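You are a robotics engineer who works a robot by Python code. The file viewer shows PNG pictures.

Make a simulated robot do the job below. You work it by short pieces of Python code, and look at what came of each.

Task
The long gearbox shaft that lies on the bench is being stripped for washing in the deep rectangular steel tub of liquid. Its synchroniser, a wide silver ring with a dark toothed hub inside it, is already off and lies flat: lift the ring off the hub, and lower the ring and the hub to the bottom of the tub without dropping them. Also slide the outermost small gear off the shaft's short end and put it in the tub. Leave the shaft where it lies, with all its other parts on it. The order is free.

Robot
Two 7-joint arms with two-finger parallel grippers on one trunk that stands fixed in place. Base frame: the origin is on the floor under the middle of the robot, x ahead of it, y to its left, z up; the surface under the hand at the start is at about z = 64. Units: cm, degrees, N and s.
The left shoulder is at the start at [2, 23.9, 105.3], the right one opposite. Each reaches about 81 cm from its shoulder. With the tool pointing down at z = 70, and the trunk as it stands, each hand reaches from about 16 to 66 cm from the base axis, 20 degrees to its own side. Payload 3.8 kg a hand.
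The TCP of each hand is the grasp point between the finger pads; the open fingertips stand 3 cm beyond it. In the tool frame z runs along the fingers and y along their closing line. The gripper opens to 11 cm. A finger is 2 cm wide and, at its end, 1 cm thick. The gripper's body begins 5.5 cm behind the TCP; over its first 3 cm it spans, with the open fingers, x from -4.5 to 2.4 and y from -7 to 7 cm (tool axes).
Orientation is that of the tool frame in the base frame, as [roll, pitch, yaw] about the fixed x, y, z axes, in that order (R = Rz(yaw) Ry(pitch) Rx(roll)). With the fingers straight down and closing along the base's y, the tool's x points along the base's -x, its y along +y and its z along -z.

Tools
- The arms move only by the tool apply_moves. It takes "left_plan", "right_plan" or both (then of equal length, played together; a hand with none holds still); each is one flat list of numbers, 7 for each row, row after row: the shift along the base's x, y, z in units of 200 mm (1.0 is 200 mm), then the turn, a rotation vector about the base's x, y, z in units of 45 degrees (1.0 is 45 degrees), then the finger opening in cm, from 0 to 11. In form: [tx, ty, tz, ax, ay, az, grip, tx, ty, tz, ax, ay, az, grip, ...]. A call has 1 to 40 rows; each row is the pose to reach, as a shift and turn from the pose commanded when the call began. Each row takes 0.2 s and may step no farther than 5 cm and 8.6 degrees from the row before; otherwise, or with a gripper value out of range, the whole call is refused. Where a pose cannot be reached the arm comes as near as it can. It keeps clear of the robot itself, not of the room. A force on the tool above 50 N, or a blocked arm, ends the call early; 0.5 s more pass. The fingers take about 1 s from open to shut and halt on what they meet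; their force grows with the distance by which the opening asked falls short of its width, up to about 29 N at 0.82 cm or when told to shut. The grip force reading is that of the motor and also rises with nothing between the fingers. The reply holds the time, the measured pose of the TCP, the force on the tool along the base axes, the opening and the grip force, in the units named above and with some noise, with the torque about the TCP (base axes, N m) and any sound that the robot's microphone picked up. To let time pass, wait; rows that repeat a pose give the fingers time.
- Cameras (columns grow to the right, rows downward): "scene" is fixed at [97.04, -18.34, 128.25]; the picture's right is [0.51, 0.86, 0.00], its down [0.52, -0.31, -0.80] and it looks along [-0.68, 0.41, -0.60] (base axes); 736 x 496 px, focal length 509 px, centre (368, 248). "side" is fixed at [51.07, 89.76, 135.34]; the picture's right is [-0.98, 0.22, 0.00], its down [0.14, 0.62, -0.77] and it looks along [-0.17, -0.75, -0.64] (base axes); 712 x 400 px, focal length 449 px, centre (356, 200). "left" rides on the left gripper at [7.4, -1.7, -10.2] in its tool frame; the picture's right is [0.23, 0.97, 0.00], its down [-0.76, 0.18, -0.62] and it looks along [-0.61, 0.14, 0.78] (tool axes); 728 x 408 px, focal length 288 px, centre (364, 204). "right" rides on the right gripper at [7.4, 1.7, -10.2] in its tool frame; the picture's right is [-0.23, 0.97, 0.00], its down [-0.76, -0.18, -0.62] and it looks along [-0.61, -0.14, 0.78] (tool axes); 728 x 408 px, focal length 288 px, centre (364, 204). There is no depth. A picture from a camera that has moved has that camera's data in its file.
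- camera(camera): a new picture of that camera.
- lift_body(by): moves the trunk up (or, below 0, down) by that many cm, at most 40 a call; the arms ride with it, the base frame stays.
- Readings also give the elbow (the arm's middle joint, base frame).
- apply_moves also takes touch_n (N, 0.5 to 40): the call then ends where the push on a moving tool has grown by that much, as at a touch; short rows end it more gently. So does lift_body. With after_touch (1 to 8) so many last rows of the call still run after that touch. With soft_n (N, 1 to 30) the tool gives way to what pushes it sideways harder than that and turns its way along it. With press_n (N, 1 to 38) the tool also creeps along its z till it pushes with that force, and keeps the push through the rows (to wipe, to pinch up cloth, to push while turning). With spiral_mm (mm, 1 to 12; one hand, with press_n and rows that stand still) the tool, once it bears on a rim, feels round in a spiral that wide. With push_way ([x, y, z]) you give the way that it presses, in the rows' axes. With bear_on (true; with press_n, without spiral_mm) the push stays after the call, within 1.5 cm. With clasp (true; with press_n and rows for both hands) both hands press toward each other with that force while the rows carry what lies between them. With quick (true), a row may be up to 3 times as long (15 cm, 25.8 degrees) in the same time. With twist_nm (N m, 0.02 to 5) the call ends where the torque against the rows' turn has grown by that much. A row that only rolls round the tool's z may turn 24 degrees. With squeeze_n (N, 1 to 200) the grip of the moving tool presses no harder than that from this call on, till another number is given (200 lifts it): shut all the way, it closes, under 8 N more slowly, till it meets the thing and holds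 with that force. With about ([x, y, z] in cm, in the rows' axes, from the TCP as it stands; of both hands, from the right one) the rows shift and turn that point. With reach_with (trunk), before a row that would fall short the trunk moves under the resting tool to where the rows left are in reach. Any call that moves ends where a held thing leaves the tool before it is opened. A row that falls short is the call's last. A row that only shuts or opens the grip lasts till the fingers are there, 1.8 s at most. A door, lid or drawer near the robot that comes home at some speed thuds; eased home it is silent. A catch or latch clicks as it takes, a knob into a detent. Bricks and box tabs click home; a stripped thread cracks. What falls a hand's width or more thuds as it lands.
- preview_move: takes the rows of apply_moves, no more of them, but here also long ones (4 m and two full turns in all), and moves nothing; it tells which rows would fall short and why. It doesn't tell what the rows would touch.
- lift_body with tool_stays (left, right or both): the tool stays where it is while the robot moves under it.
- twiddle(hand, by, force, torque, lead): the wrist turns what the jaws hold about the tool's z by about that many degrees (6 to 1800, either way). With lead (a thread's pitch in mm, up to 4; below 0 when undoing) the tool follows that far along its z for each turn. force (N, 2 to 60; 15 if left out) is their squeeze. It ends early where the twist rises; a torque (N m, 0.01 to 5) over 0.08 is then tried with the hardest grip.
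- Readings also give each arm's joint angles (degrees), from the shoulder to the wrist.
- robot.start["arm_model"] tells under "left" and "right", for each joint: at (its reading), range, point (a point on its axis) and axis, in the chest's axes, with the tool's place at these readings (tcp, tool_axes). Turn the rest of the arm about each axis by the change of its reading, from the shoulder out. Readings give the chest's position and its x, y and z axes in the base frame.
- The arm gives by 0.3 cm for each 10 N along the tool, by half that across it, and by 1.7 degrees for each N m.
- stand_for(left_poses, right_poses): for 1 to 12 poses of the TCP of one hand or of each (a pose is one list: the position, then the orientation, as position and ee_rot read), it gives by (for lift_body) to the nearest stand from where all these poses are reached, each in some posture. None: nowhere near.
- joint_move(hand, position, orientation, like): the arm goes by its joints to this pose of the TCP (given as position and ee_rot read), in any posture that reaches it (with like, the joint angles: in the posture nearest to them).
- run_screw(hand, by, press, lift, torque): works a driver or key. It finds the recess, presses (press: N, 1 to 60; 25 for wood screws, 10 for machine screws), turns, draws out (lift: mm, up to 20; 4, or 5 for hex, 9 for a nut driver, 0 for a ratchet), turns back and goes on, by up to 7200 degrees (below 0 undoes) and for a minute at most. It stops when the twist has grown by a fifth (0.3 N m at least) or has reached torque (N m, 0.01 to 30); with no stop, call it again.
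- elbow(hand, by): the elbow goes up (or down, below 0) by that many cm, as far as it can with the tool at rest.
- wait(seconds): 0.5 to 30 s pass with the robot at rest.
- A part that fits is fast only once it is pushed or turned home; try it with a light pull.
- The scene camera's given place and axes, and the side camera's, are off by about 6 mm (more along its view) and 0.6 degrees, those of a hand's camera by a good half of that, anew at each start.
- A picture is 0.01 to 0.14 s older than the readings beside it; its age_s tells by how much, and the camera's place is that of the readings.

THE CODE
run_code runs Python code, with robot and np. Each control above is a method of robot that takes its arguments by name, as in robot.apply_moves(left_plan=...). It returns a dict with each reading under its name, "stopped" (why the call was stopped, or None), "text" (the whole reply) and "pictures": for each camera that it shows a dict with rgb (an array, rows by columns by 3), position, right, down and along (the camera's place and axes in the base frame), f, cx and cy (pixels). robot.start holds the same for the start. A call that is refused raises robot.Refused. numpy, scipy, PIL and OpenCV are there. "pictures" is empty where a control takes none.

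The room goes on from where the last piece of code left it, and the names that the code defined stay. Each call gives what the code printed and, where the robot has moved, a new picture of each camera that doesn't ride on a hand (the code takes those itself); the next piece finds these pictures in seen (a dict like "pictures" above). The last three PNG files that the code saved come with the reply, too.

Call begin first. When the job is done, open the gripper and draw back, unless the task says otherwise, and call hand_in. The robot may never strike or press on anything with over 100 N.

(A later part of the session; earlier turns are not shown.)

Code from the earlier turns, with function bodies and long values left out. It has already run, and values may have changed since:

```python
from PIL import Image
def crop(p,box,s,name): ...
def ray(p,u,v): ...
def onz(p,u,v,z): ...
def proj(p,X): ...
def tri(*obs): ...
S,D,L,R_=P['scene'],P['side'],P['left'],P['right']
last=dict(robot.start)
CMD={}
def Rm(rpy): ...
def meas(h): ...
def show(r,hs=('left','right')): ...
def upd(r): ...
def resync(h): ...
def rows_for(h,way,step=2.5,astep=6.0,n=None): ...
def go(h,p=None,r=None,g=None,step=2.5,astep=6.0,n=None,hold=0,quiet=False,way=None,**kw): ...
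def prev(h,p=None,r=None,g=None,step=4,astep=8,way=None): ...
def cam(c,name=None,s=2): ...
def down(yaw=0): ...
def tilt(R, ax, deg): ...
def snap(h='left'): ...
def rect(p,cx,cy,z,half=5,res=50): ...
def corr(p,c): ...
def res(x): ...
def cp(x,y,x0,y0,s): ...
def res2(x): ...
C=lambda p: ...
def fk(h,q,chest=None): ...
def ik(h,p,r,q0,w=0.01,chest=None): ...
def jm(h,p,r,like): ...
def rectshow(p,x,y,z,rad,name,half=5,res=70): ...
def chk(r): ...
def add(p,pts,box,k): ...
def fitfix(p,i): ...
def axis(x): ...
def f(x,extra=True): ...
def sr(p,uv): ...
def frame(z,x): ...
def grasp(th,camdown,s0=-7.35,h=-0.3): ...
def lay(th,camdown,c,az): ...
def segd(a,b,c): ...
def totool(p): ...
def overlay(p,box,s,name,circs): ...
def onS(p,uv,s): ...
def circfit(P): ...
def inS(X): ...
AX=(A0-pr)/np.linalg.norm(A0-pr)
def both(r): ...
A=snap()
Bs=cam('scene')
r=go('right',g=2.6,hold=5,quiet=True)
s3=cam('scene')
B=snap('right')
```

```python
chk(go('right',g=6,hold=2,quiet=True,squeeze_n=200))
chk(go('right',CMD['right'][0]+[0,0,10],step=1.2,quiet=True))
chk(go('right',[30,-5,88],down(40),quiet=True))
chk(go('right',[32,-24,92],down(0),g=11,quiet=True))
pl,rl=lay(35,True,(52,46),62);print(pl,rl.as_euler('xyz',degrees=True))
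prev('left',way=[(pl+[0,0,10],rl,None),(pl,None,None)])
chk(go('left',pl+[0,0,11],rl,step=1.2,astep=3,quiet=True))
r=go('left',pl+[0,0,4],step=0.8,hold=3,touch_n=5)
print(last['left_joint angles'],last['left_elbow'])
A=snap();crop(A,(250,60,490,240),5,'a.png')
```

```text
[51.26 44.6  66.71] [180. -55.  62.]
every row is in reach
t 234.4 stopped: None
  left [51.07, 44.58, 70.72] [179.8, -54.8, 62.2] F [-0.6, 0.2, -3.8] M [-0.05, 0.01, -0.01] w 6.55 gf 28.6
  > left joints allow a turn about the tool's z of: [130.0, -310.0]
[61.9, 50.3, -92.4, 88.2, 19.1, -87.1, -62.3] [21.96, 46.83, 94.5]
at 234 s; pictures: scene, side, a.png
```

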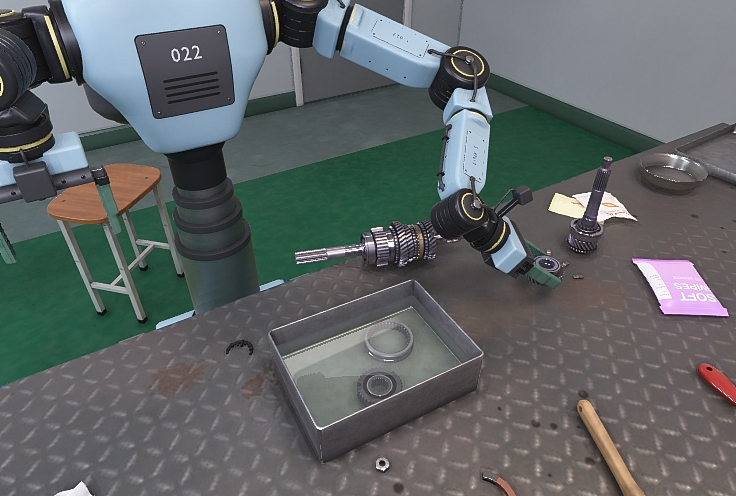

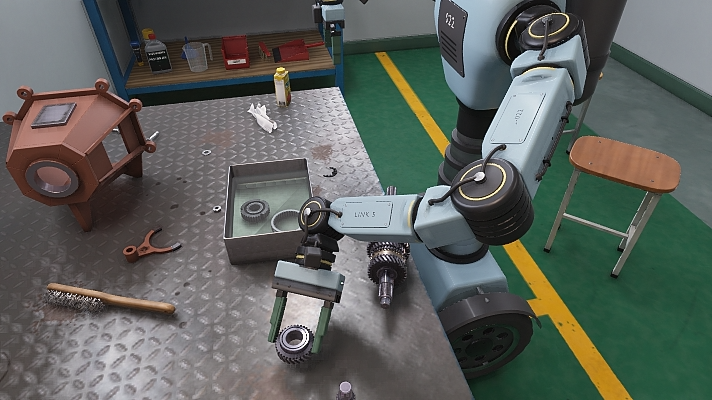

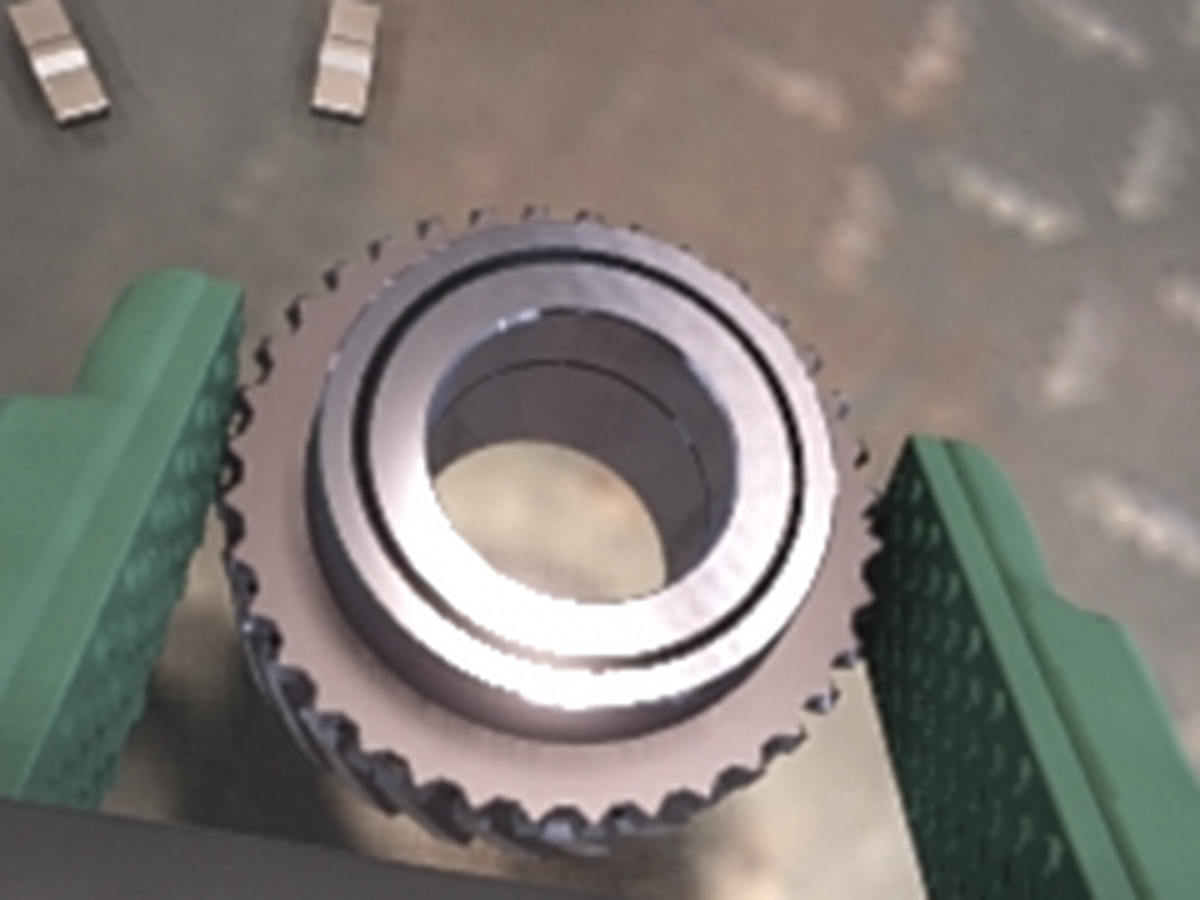

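```python
r=go('left',pl+[0,0,0.9],step=0.4,touch_n=4)
if not r['stopped']: r=go('left',pl+[0,0,-0.4],step=0.08,touch_n=4)
show(upd(robot.wait(seconds=0.8)),('left',))
for i in range(4):
    if last['left_ft_force'][2]<-0.8: go('left',CMD['left'][0]+[0,0,-0.06],n=2,hold=4)
A=snap();crop(A,(250,60,490,240),5,'a.png')
Bs=cam('scene');crop(Bs,(470,230,590,310),9,'b.png')
```

```text
t 236.5 stopped: None
  left [51.19, 44.7, 67.61] [179.9, -54.7, 62.2] F [-0.9, -0.4, -3.9] M [-0.08, 0.03, 0.02] w 6.55 gf 28.1
  > left joints allow a turn about the tool's z of: [130.0, -310.0]
  (resync)
t 239.6 stopped: stopped in row 13 (left hand): the force on the tool changed by as much as was asked; the commanded pose now lies on the row's line, as far along as the tool got
  left [51.04, 44.59, 66.95] [-180.0, -54.7, 62.2] F [-0.2, 0.2, -3.0] M [0.05, 0.05, 0.04] w 6.55 gf 28.4
  > left joints allow a turn about the tool's z of: [130.0, -310.0]
  > stopped in row 13 (left hand): the force on the tool changed by as much as was asked; the commanded pose now lies on the row's line, as far along as the tool got
t 240.4 stopped: None
  left [51.05, 44.61, 66.95] [-180.0, -54.7, 62.2] F [-0.2, -1.3, -4.3] M [0.0, 0.09, 0.02] w 6.55 gf 28.5
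t 241.6 stopped: None
  left [51.04, 44.6, 66.93] [-179.8, -55.0, 61.9] F [0.8, 1.1, 0.0] M [0.05, 0.07, -0.08] w 6.55 gf 27.9
  > left joints allow a turn about the tool's z of: [130.0, -310.0]
at 242 s; pictures: scene, side, a.png, b.png
```

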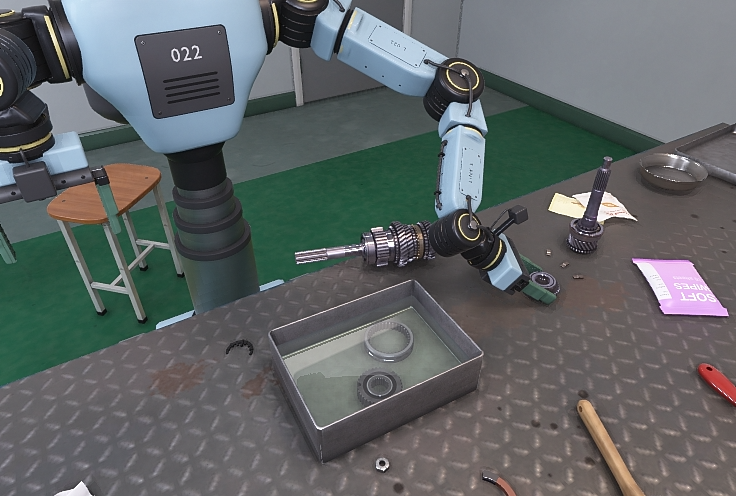

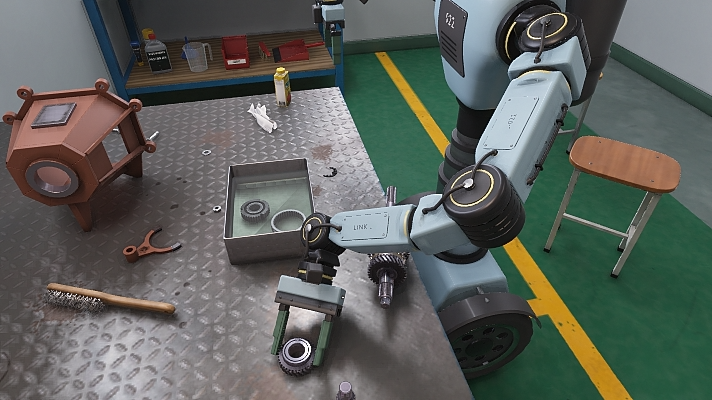

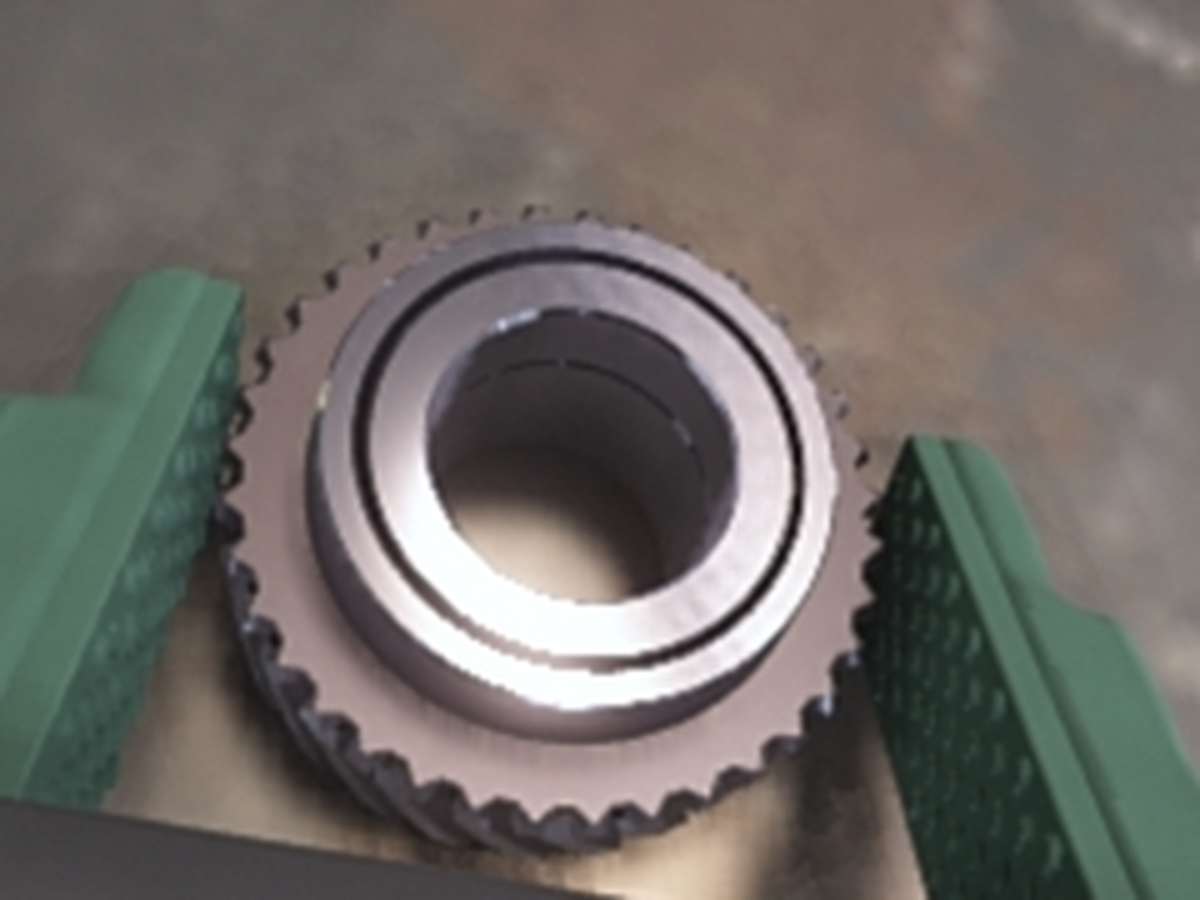

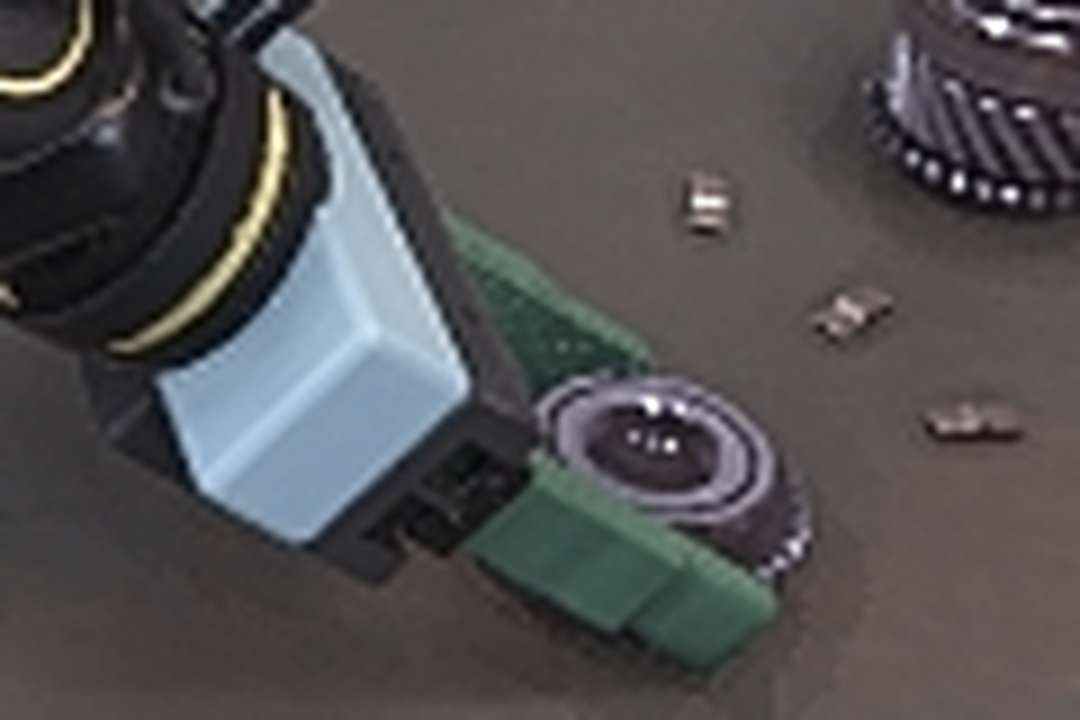

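```python
go('left',g=8.8,hold=2)
GC=np.array([51.85,45.95])
chk(go('left',CMD['left'][0]+[0,0,10],step=1,quiet=True))
chk(go('left',[50,40,80],down(-118),astep=4,quiet=True))
chk(go('left',[50,42,80],down(-50),quiet=True))
chk(go('left',[*GC,77],down(0),quiet=True))
go('left',[*GC,72],down(0),hold=3)
print(last['left_joint angles'])
A=snap(); rectshow(C(A),*GC,66.95,1.97,'c.png')
```

```text
t 242.6 stopped: None
  left [51.11, 44.55, 66.75] [-179.8, -55.0, 62.4] F [-0.4, 0.7, -0.5] M [0.01, 0.02, 0.01] w 8.85 gf 0.0
  > left joints allow a turn about the tool's z of: [130.0, -310.0]
t 254.4 stopped: None
  left [51.8, 45.98, 71.88] [-179.9, 0.0, -179.8] F [-0.2, 0.1, -0.5] M [-0.03, -0.02, -0.03] w 8.85 gf 0.1
  > left joints allow a turn about the tool's z of: [180.0, -160.0]
[61.7, 50.7, -67.0, 61.0, 74.6, -82.1, 7.9]
at 254 s; pictures: scene, side, c.png
```

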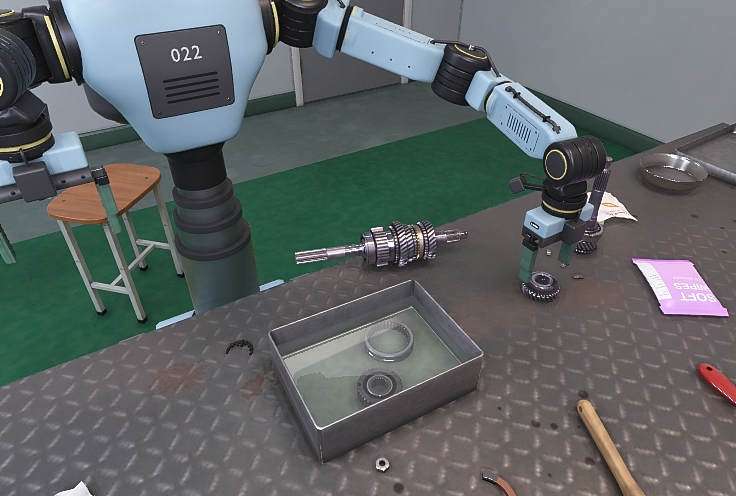

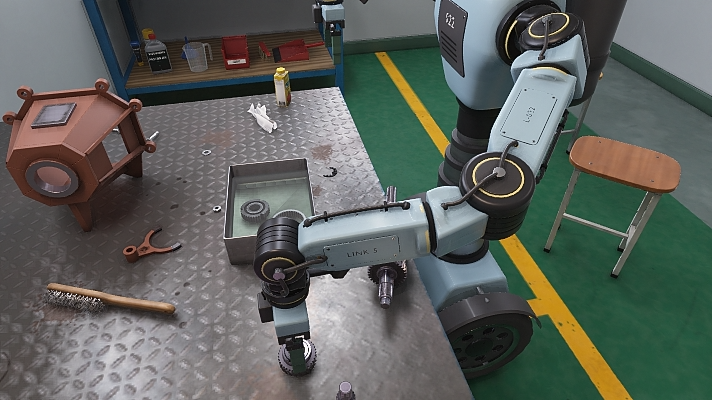

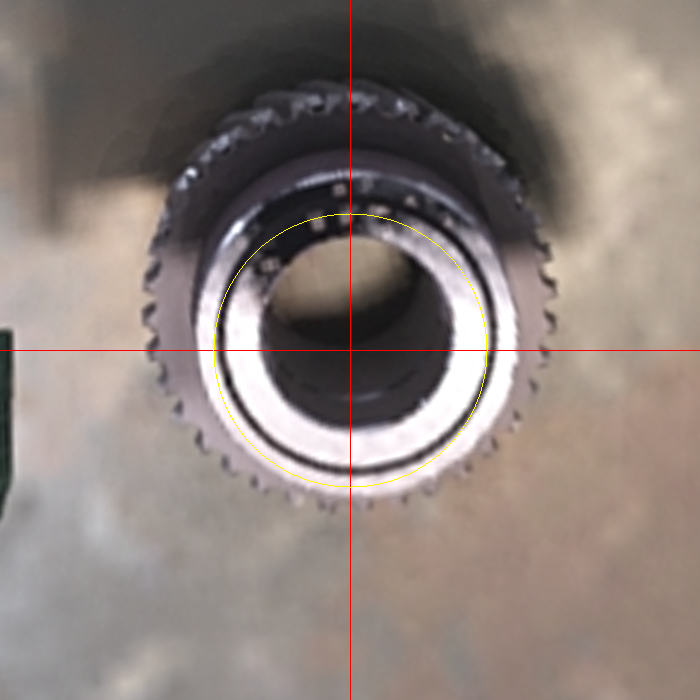

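```python
GC=np.array([51.64,46.04])
r=go('left',[*GC,67.35],step=0.4,touch_n=4);chk(r)
go('left',g=7.3,hold=1,quiet=True)
go('left',g=5,hold=3,squeeze_n=12)
go('left',g=5,hold=3,squeeze_n=200)
r=go('left',CMD['left'][0]+[0,0,3.0],step=0.4,hold=4);chk(r)
assert 6.2<r['left_width']<6.8 and r['left_ft_force'][2]<-2
chk(go('left',[*GC,80],step=1.5,quiet=True))
chk(go('left',[49.0,3.0,80],down(0),step=1.6,quiet=True))
go('left',[49.0,3.0,75.5],step=1,hold=3)
A=snap(); crop(A,(0,0,728,408),2,'a.png')
```

```text
t 257.3 stopped: None
  left [51.68, 46.21, 67.34] [-179.9, 0.0, -179.8] F [0.4, 0.1, -1.1] M [-0.01, -0.01, 0.04] w 8.85 gf 0.0
  > left joints allow a turn about the tool's z of: [170.0, -170.0]
t 259.7 stopped: None
  left [51.71, 46.17, 67.37] [-179.9, 0.0, -179.8] F [0.4, 0.0, 0.6] M [0.02, 0.01, -0.03] w 6.54 gf 11.7
  > left joints allow a turn about the tool's z of: [170.0, -170.0]
t 260.6 stopped: None
  left [51.72, 46.18, 67.37] [-179.9, 0.0, -179.8] F [-0.4, -0.5, -0.6] M [-0.07, 0.02, -0.03] w 6.54 gf 28.4
  > left joints allow a turn about the tool's z of: [170.0, -170.0]
t 263.1 stopped: None
  left [51.65, 46.02, 70.21] [-179.9, -0.1, -179.8] F [0.2, 0.6, -4.3] M [0.0, 0.01, 0.0] w 6.54 gf 28.5
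  > left joints allow a turn about the tool's z of: [180.0, -170.0]
t 272.4 stopped: None
  left [49.12, 3.02, 75.41] [-179.9, -0.1, -179.8] F [1.3, 0.0, -3.4] M [0.03, 0.0, -0.01] w 6.54 gf 28.8
  > left joints allow a turn about the tool's z of: [230.0, -130.0]
at 272 s; pictures: scene, side, a.png
```

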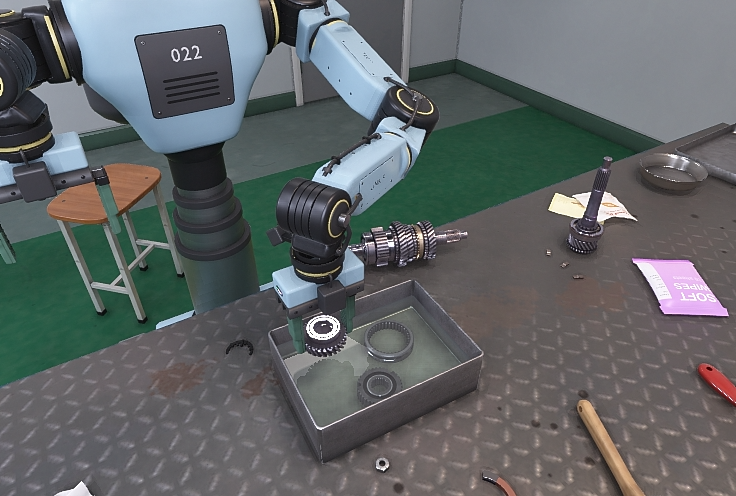

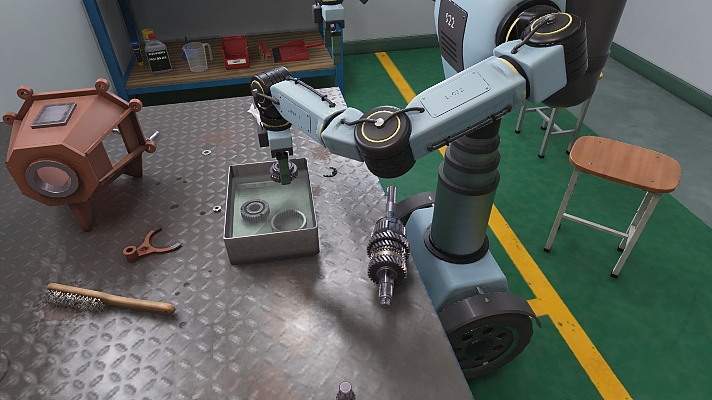

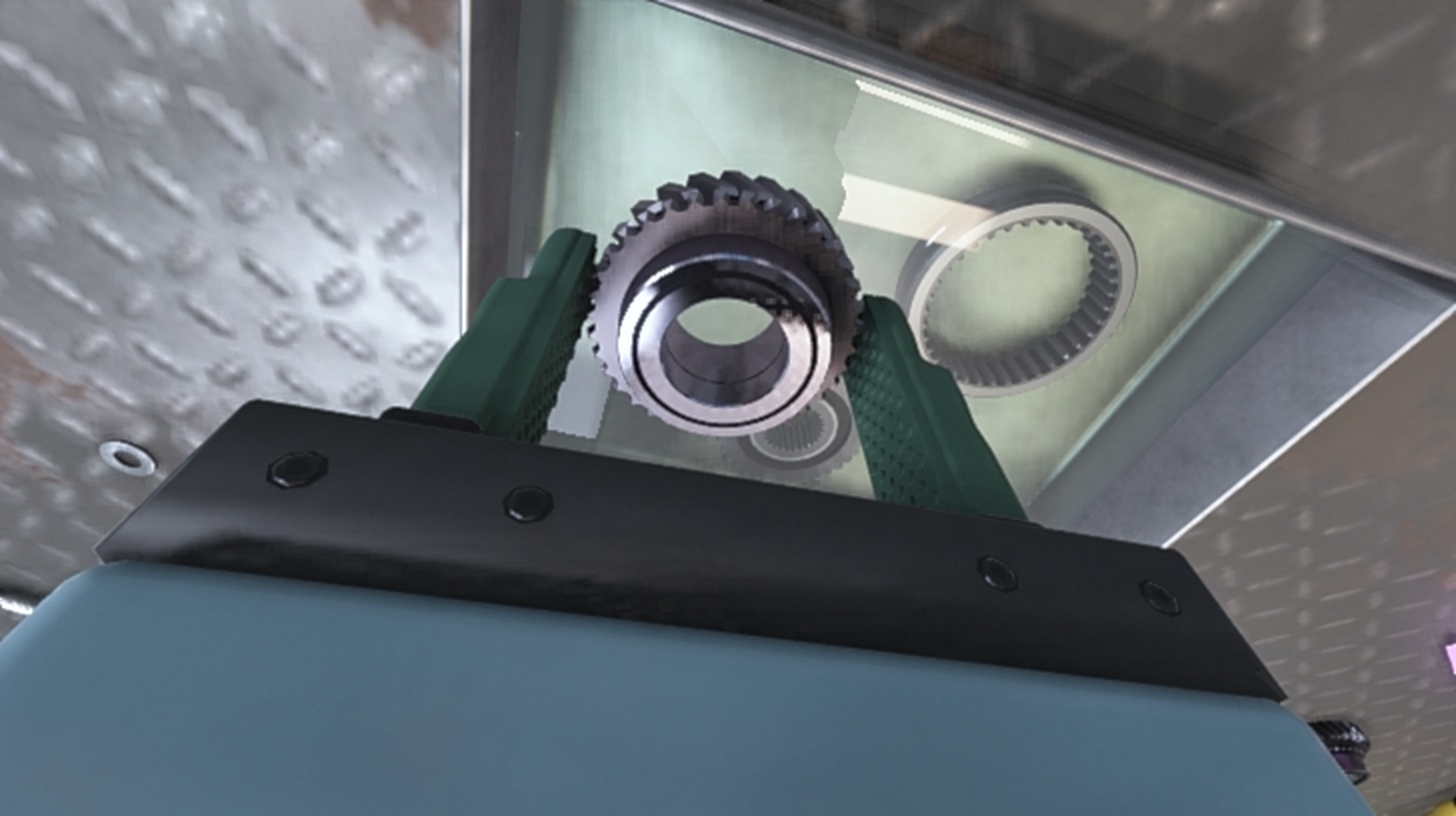

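```python
print(onz(C(A),*cp(467,150,0,0,2),71.5),onz(C(A),*cp(760,25,0,0,2),71.5))
r=go('left',[49.0,3.1,68.6],step=0.5,touch_n=4)
if not r['stopped']:
    r=go('left',[49.0,3.1,67.1],step=0.08,touch_n=4)
show(upd(robot.wait(seconds=0.8)),('left',))
for i in range(4):
    if last['left_ft_force'][2]<-0.8: go('left',CMD['left'][0]+[0,0,-0.07],n=2,hold=4)
A=snap(); crop(A,(0,0,728,408),2,'a.png')
```

```text
[47.22 -3.52 71.5 ] [43.42  2.37 71.5 ]
t 275.6 stopped: None
  left [49.24, 3.11, 68.52] [-179.9, -0.1, -179.8] F [-0.6, -0.5, -3.0] M [-0.03, 0.02, -0.03] w 6.54 gf 28.6
  > left joints allow a turn about the tool's z of: [230.0, -150.0]
  (resync)
t 278.9 stopped: stopped in row 14 (left hand): the force on the tool changed by as much as was asked; the commanded pose now lies on the row's line, as far along as the tool got
  left [49.23, 3.13, 67.7] [-179.9, -0.1, -179.8] F [-0.6, -0.1, -2.0] M [-0.03, -0.01, 0.01] w 6.54 gf 28.9
  > left joints allow a turn about the tool's z of: [230.0, -150.0]
  > stopped in row 14 (left hand): the force on the tool changed by as much as was asked; the commanded pose now lies on the row's line, as far along as the tool got
t 279.7 stopped: None
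  left [49.23, 3.12, 67.7] [-179.9, 0.0, -179.8] F [0.8, 0.5, -3.1] M [-0.01, 0.04, -0.02] w 6.54 gf 28.1
t 281.0 stopped: None
  left [49.24, 3.11, 67.7] [-179.9, 0.0, -179.8] F [0.3, 0.4, -0.2] M [-0.1, -0.01, 0.0] w 6.54 gf 28.4
  > left joints allow a turn about the tool's z of: [230.0, -150.0]
at 281 s; pictures: scene, side, a.png
```

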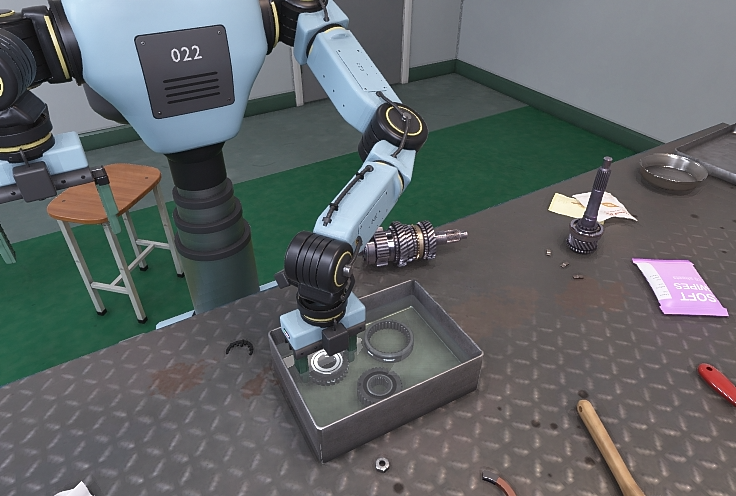

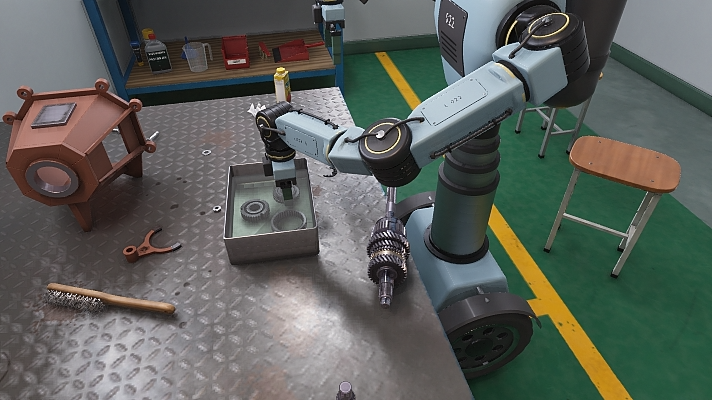

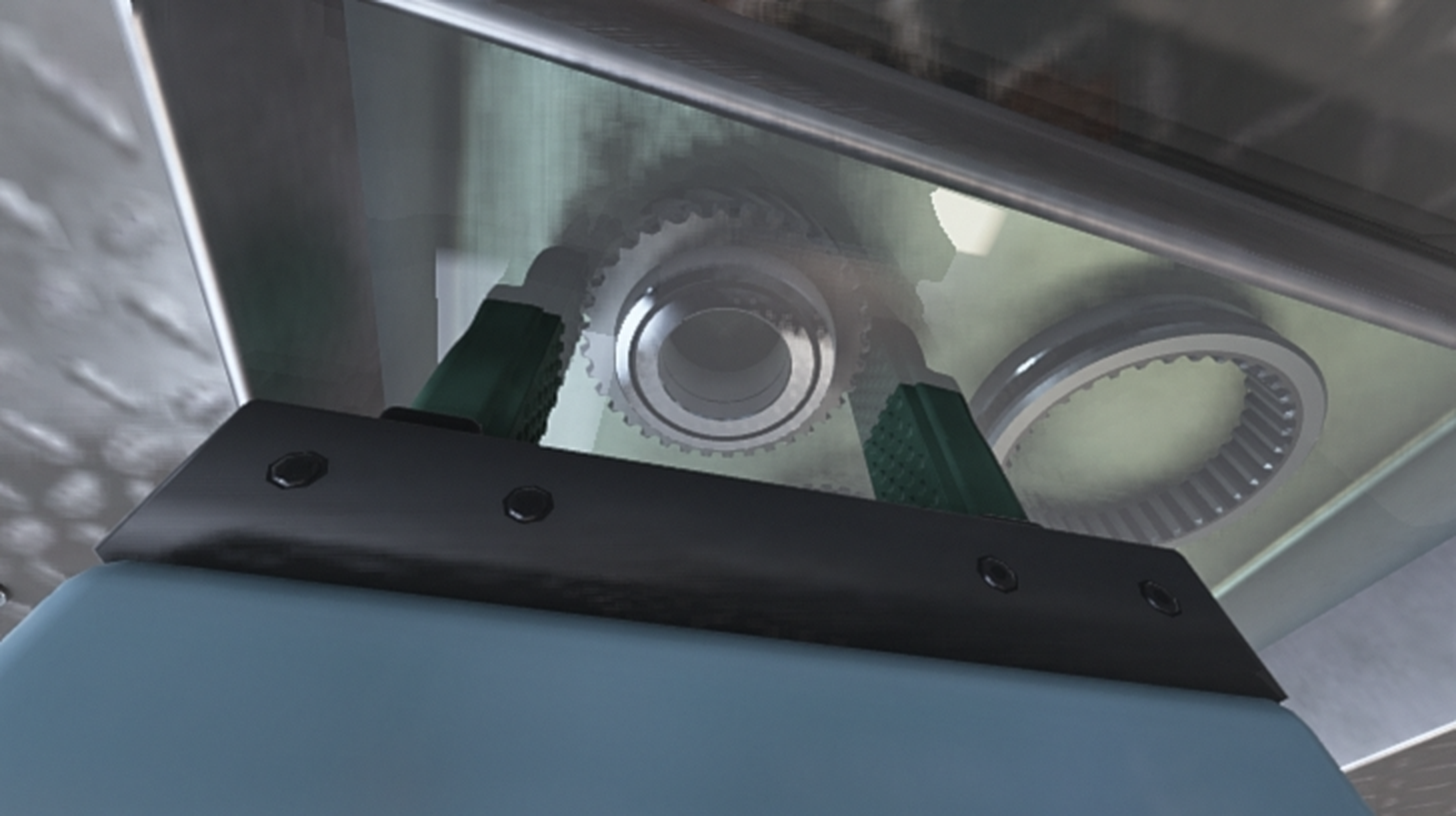

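```python
go('left',g=7.7,hold=2)
chk(go('left',CMD['left'][0]+[0,0,9],step=0.7,quiet=True))
upd(robot.wait(seconds=4))
chk(go('left',[50,9,84],g=11,quiet=True,hold=2))
A=snap(); crop(A,(0,0,728,408),2,'a.png')
chk(go('left',[42,22,92],quiet=True))
go('left',[34,42,95])
show(upd(robot.wait(seconds=3)))
s4=cam('scene');d4=cam('side')
Image.fromarray(np.vstack([np.array(crop(S,(220,140,736,480),2,'b.png')),np.array(crop(s4,(220,140,736,480),2,'b.png'))])).save('b.png')
Image.fromarray(np.vstack([np.array(crop(S,(285,205,485,280),7,'c.png')),np.array(crop(s4,(285,205,485,280),7,'c.png'))])).save('c.png')
```

```text
t 282.0 stopped: None
  left [49.12, 3.19, 67.53] [-179.8, 0.0, -179.8] F [-0.8, -0.1, 0.2] M [0.03, -0.02, 0.04] w 7.75 gf 0.0
  > left joints allow a turn about the tool's z of: [230.0, -150.0]
t 294.7 stopped: None
  left [33.96, 41.91, 94.96] [-179.8, -0.1, -179.9] F [-0.3, -0.6, 0.0] M [0.03, -0.02, -0.03] w 11.02 gf 0.1
  > left joints allow a turn about the tool's z of: [200.0, -130.0]
t 297.7 stopped: None
  left [33.94, 41.93, 94.96] [-179.8, -0.1, -179.8] F [1.1, 0.1, 0.3] M [0.01, 0.0, 0.0] w 11.02 gf 0.0
  right [32.14, -23.97, 92.02] [-180.0, -0.3, -179.9] F [0.1, -0.7, -0.7] M [0.01, 0.01, 0.01] w 11.0 gf 0.0
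at 298 s; pictures: scene, side, a.png, b.png, c.png
```

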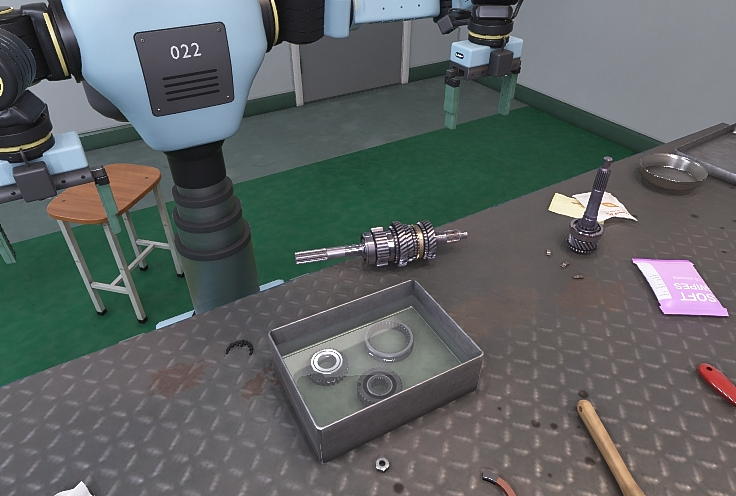

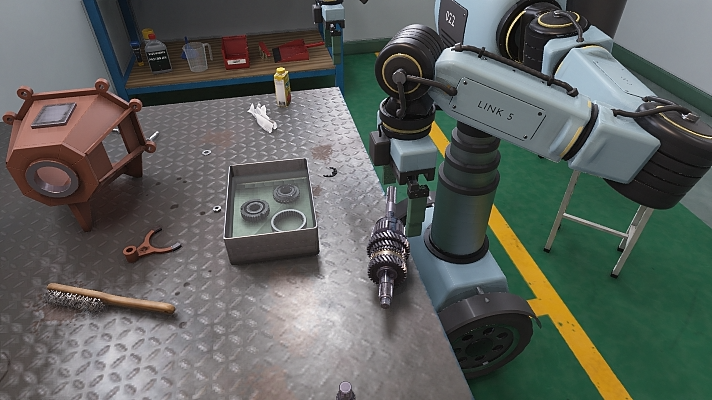

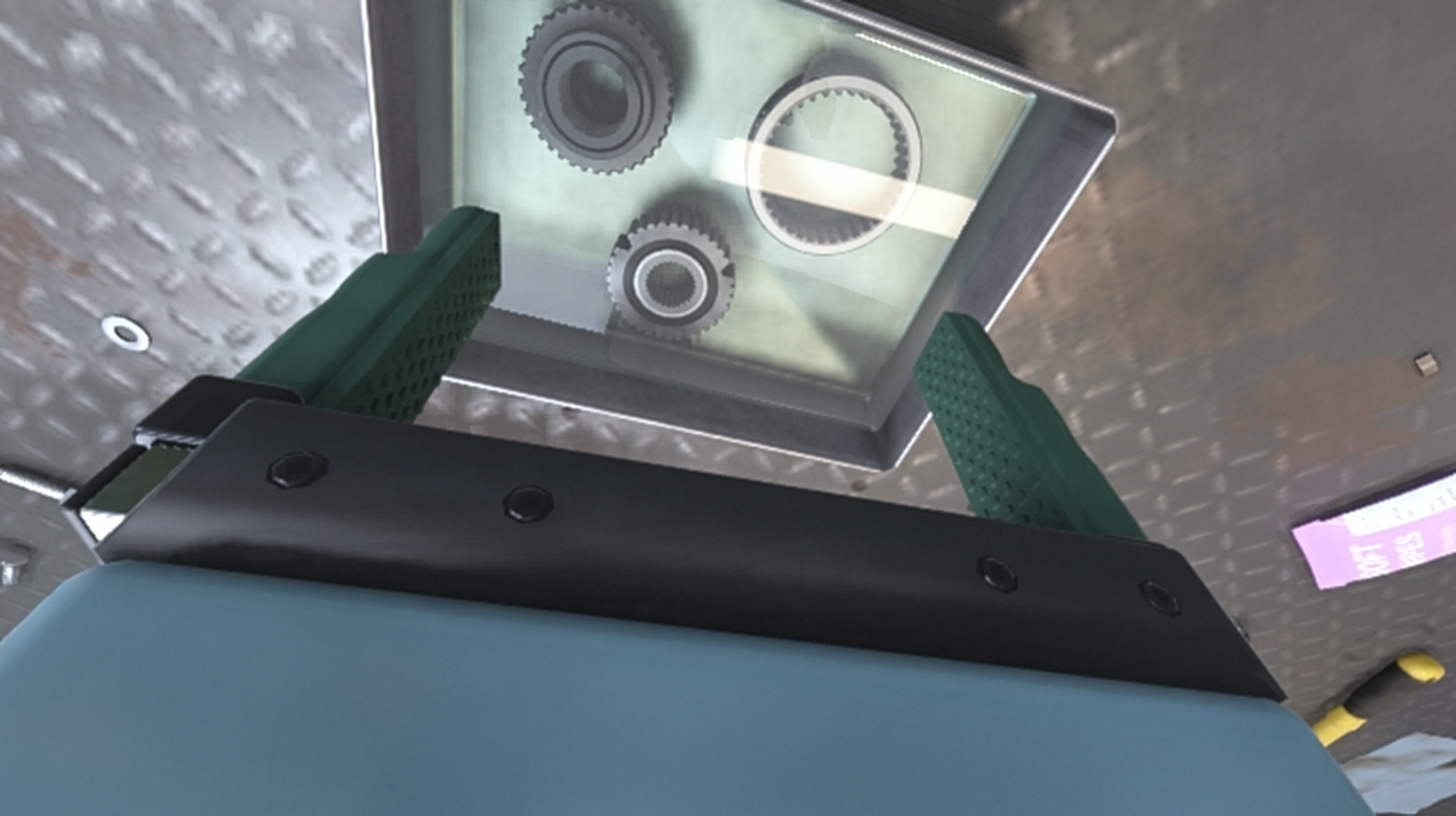

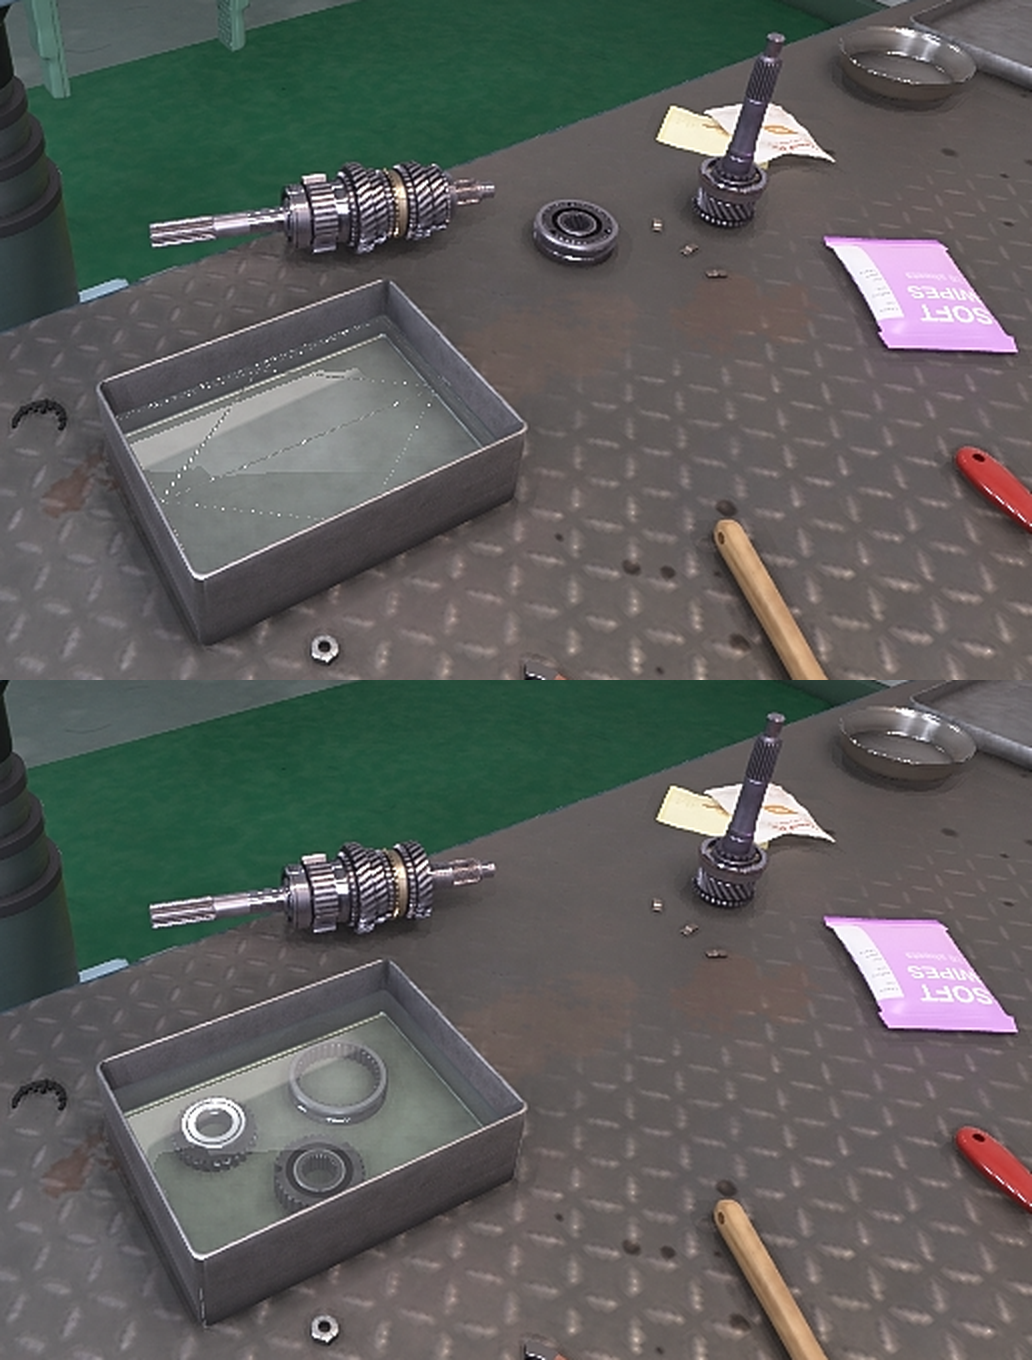

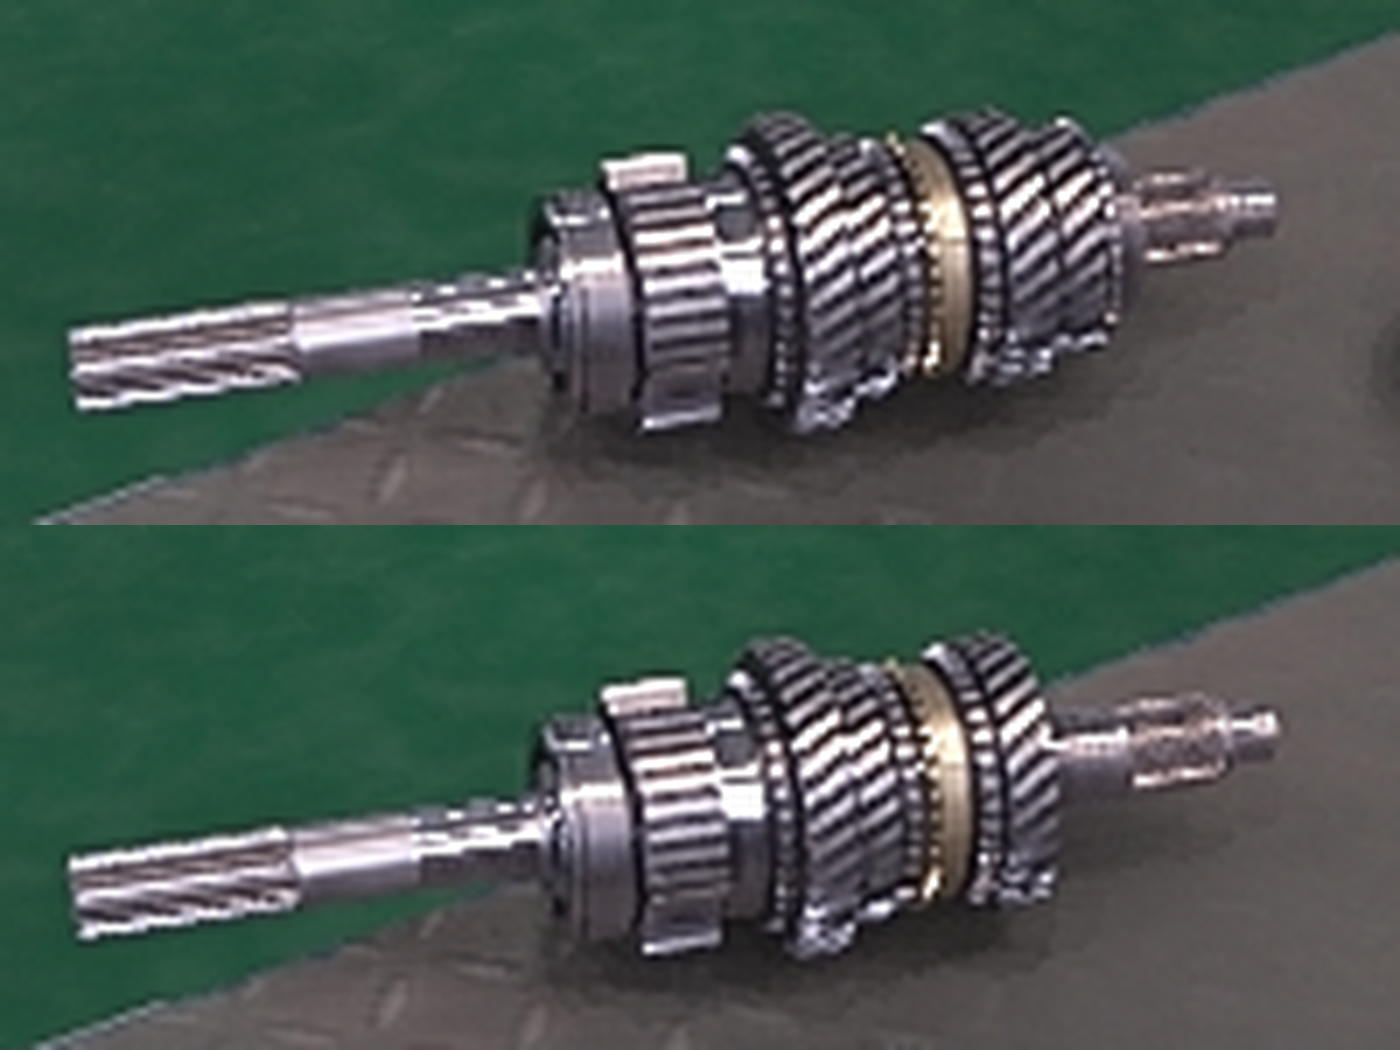

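Request:
hand_in()

```text
Handed in.
```

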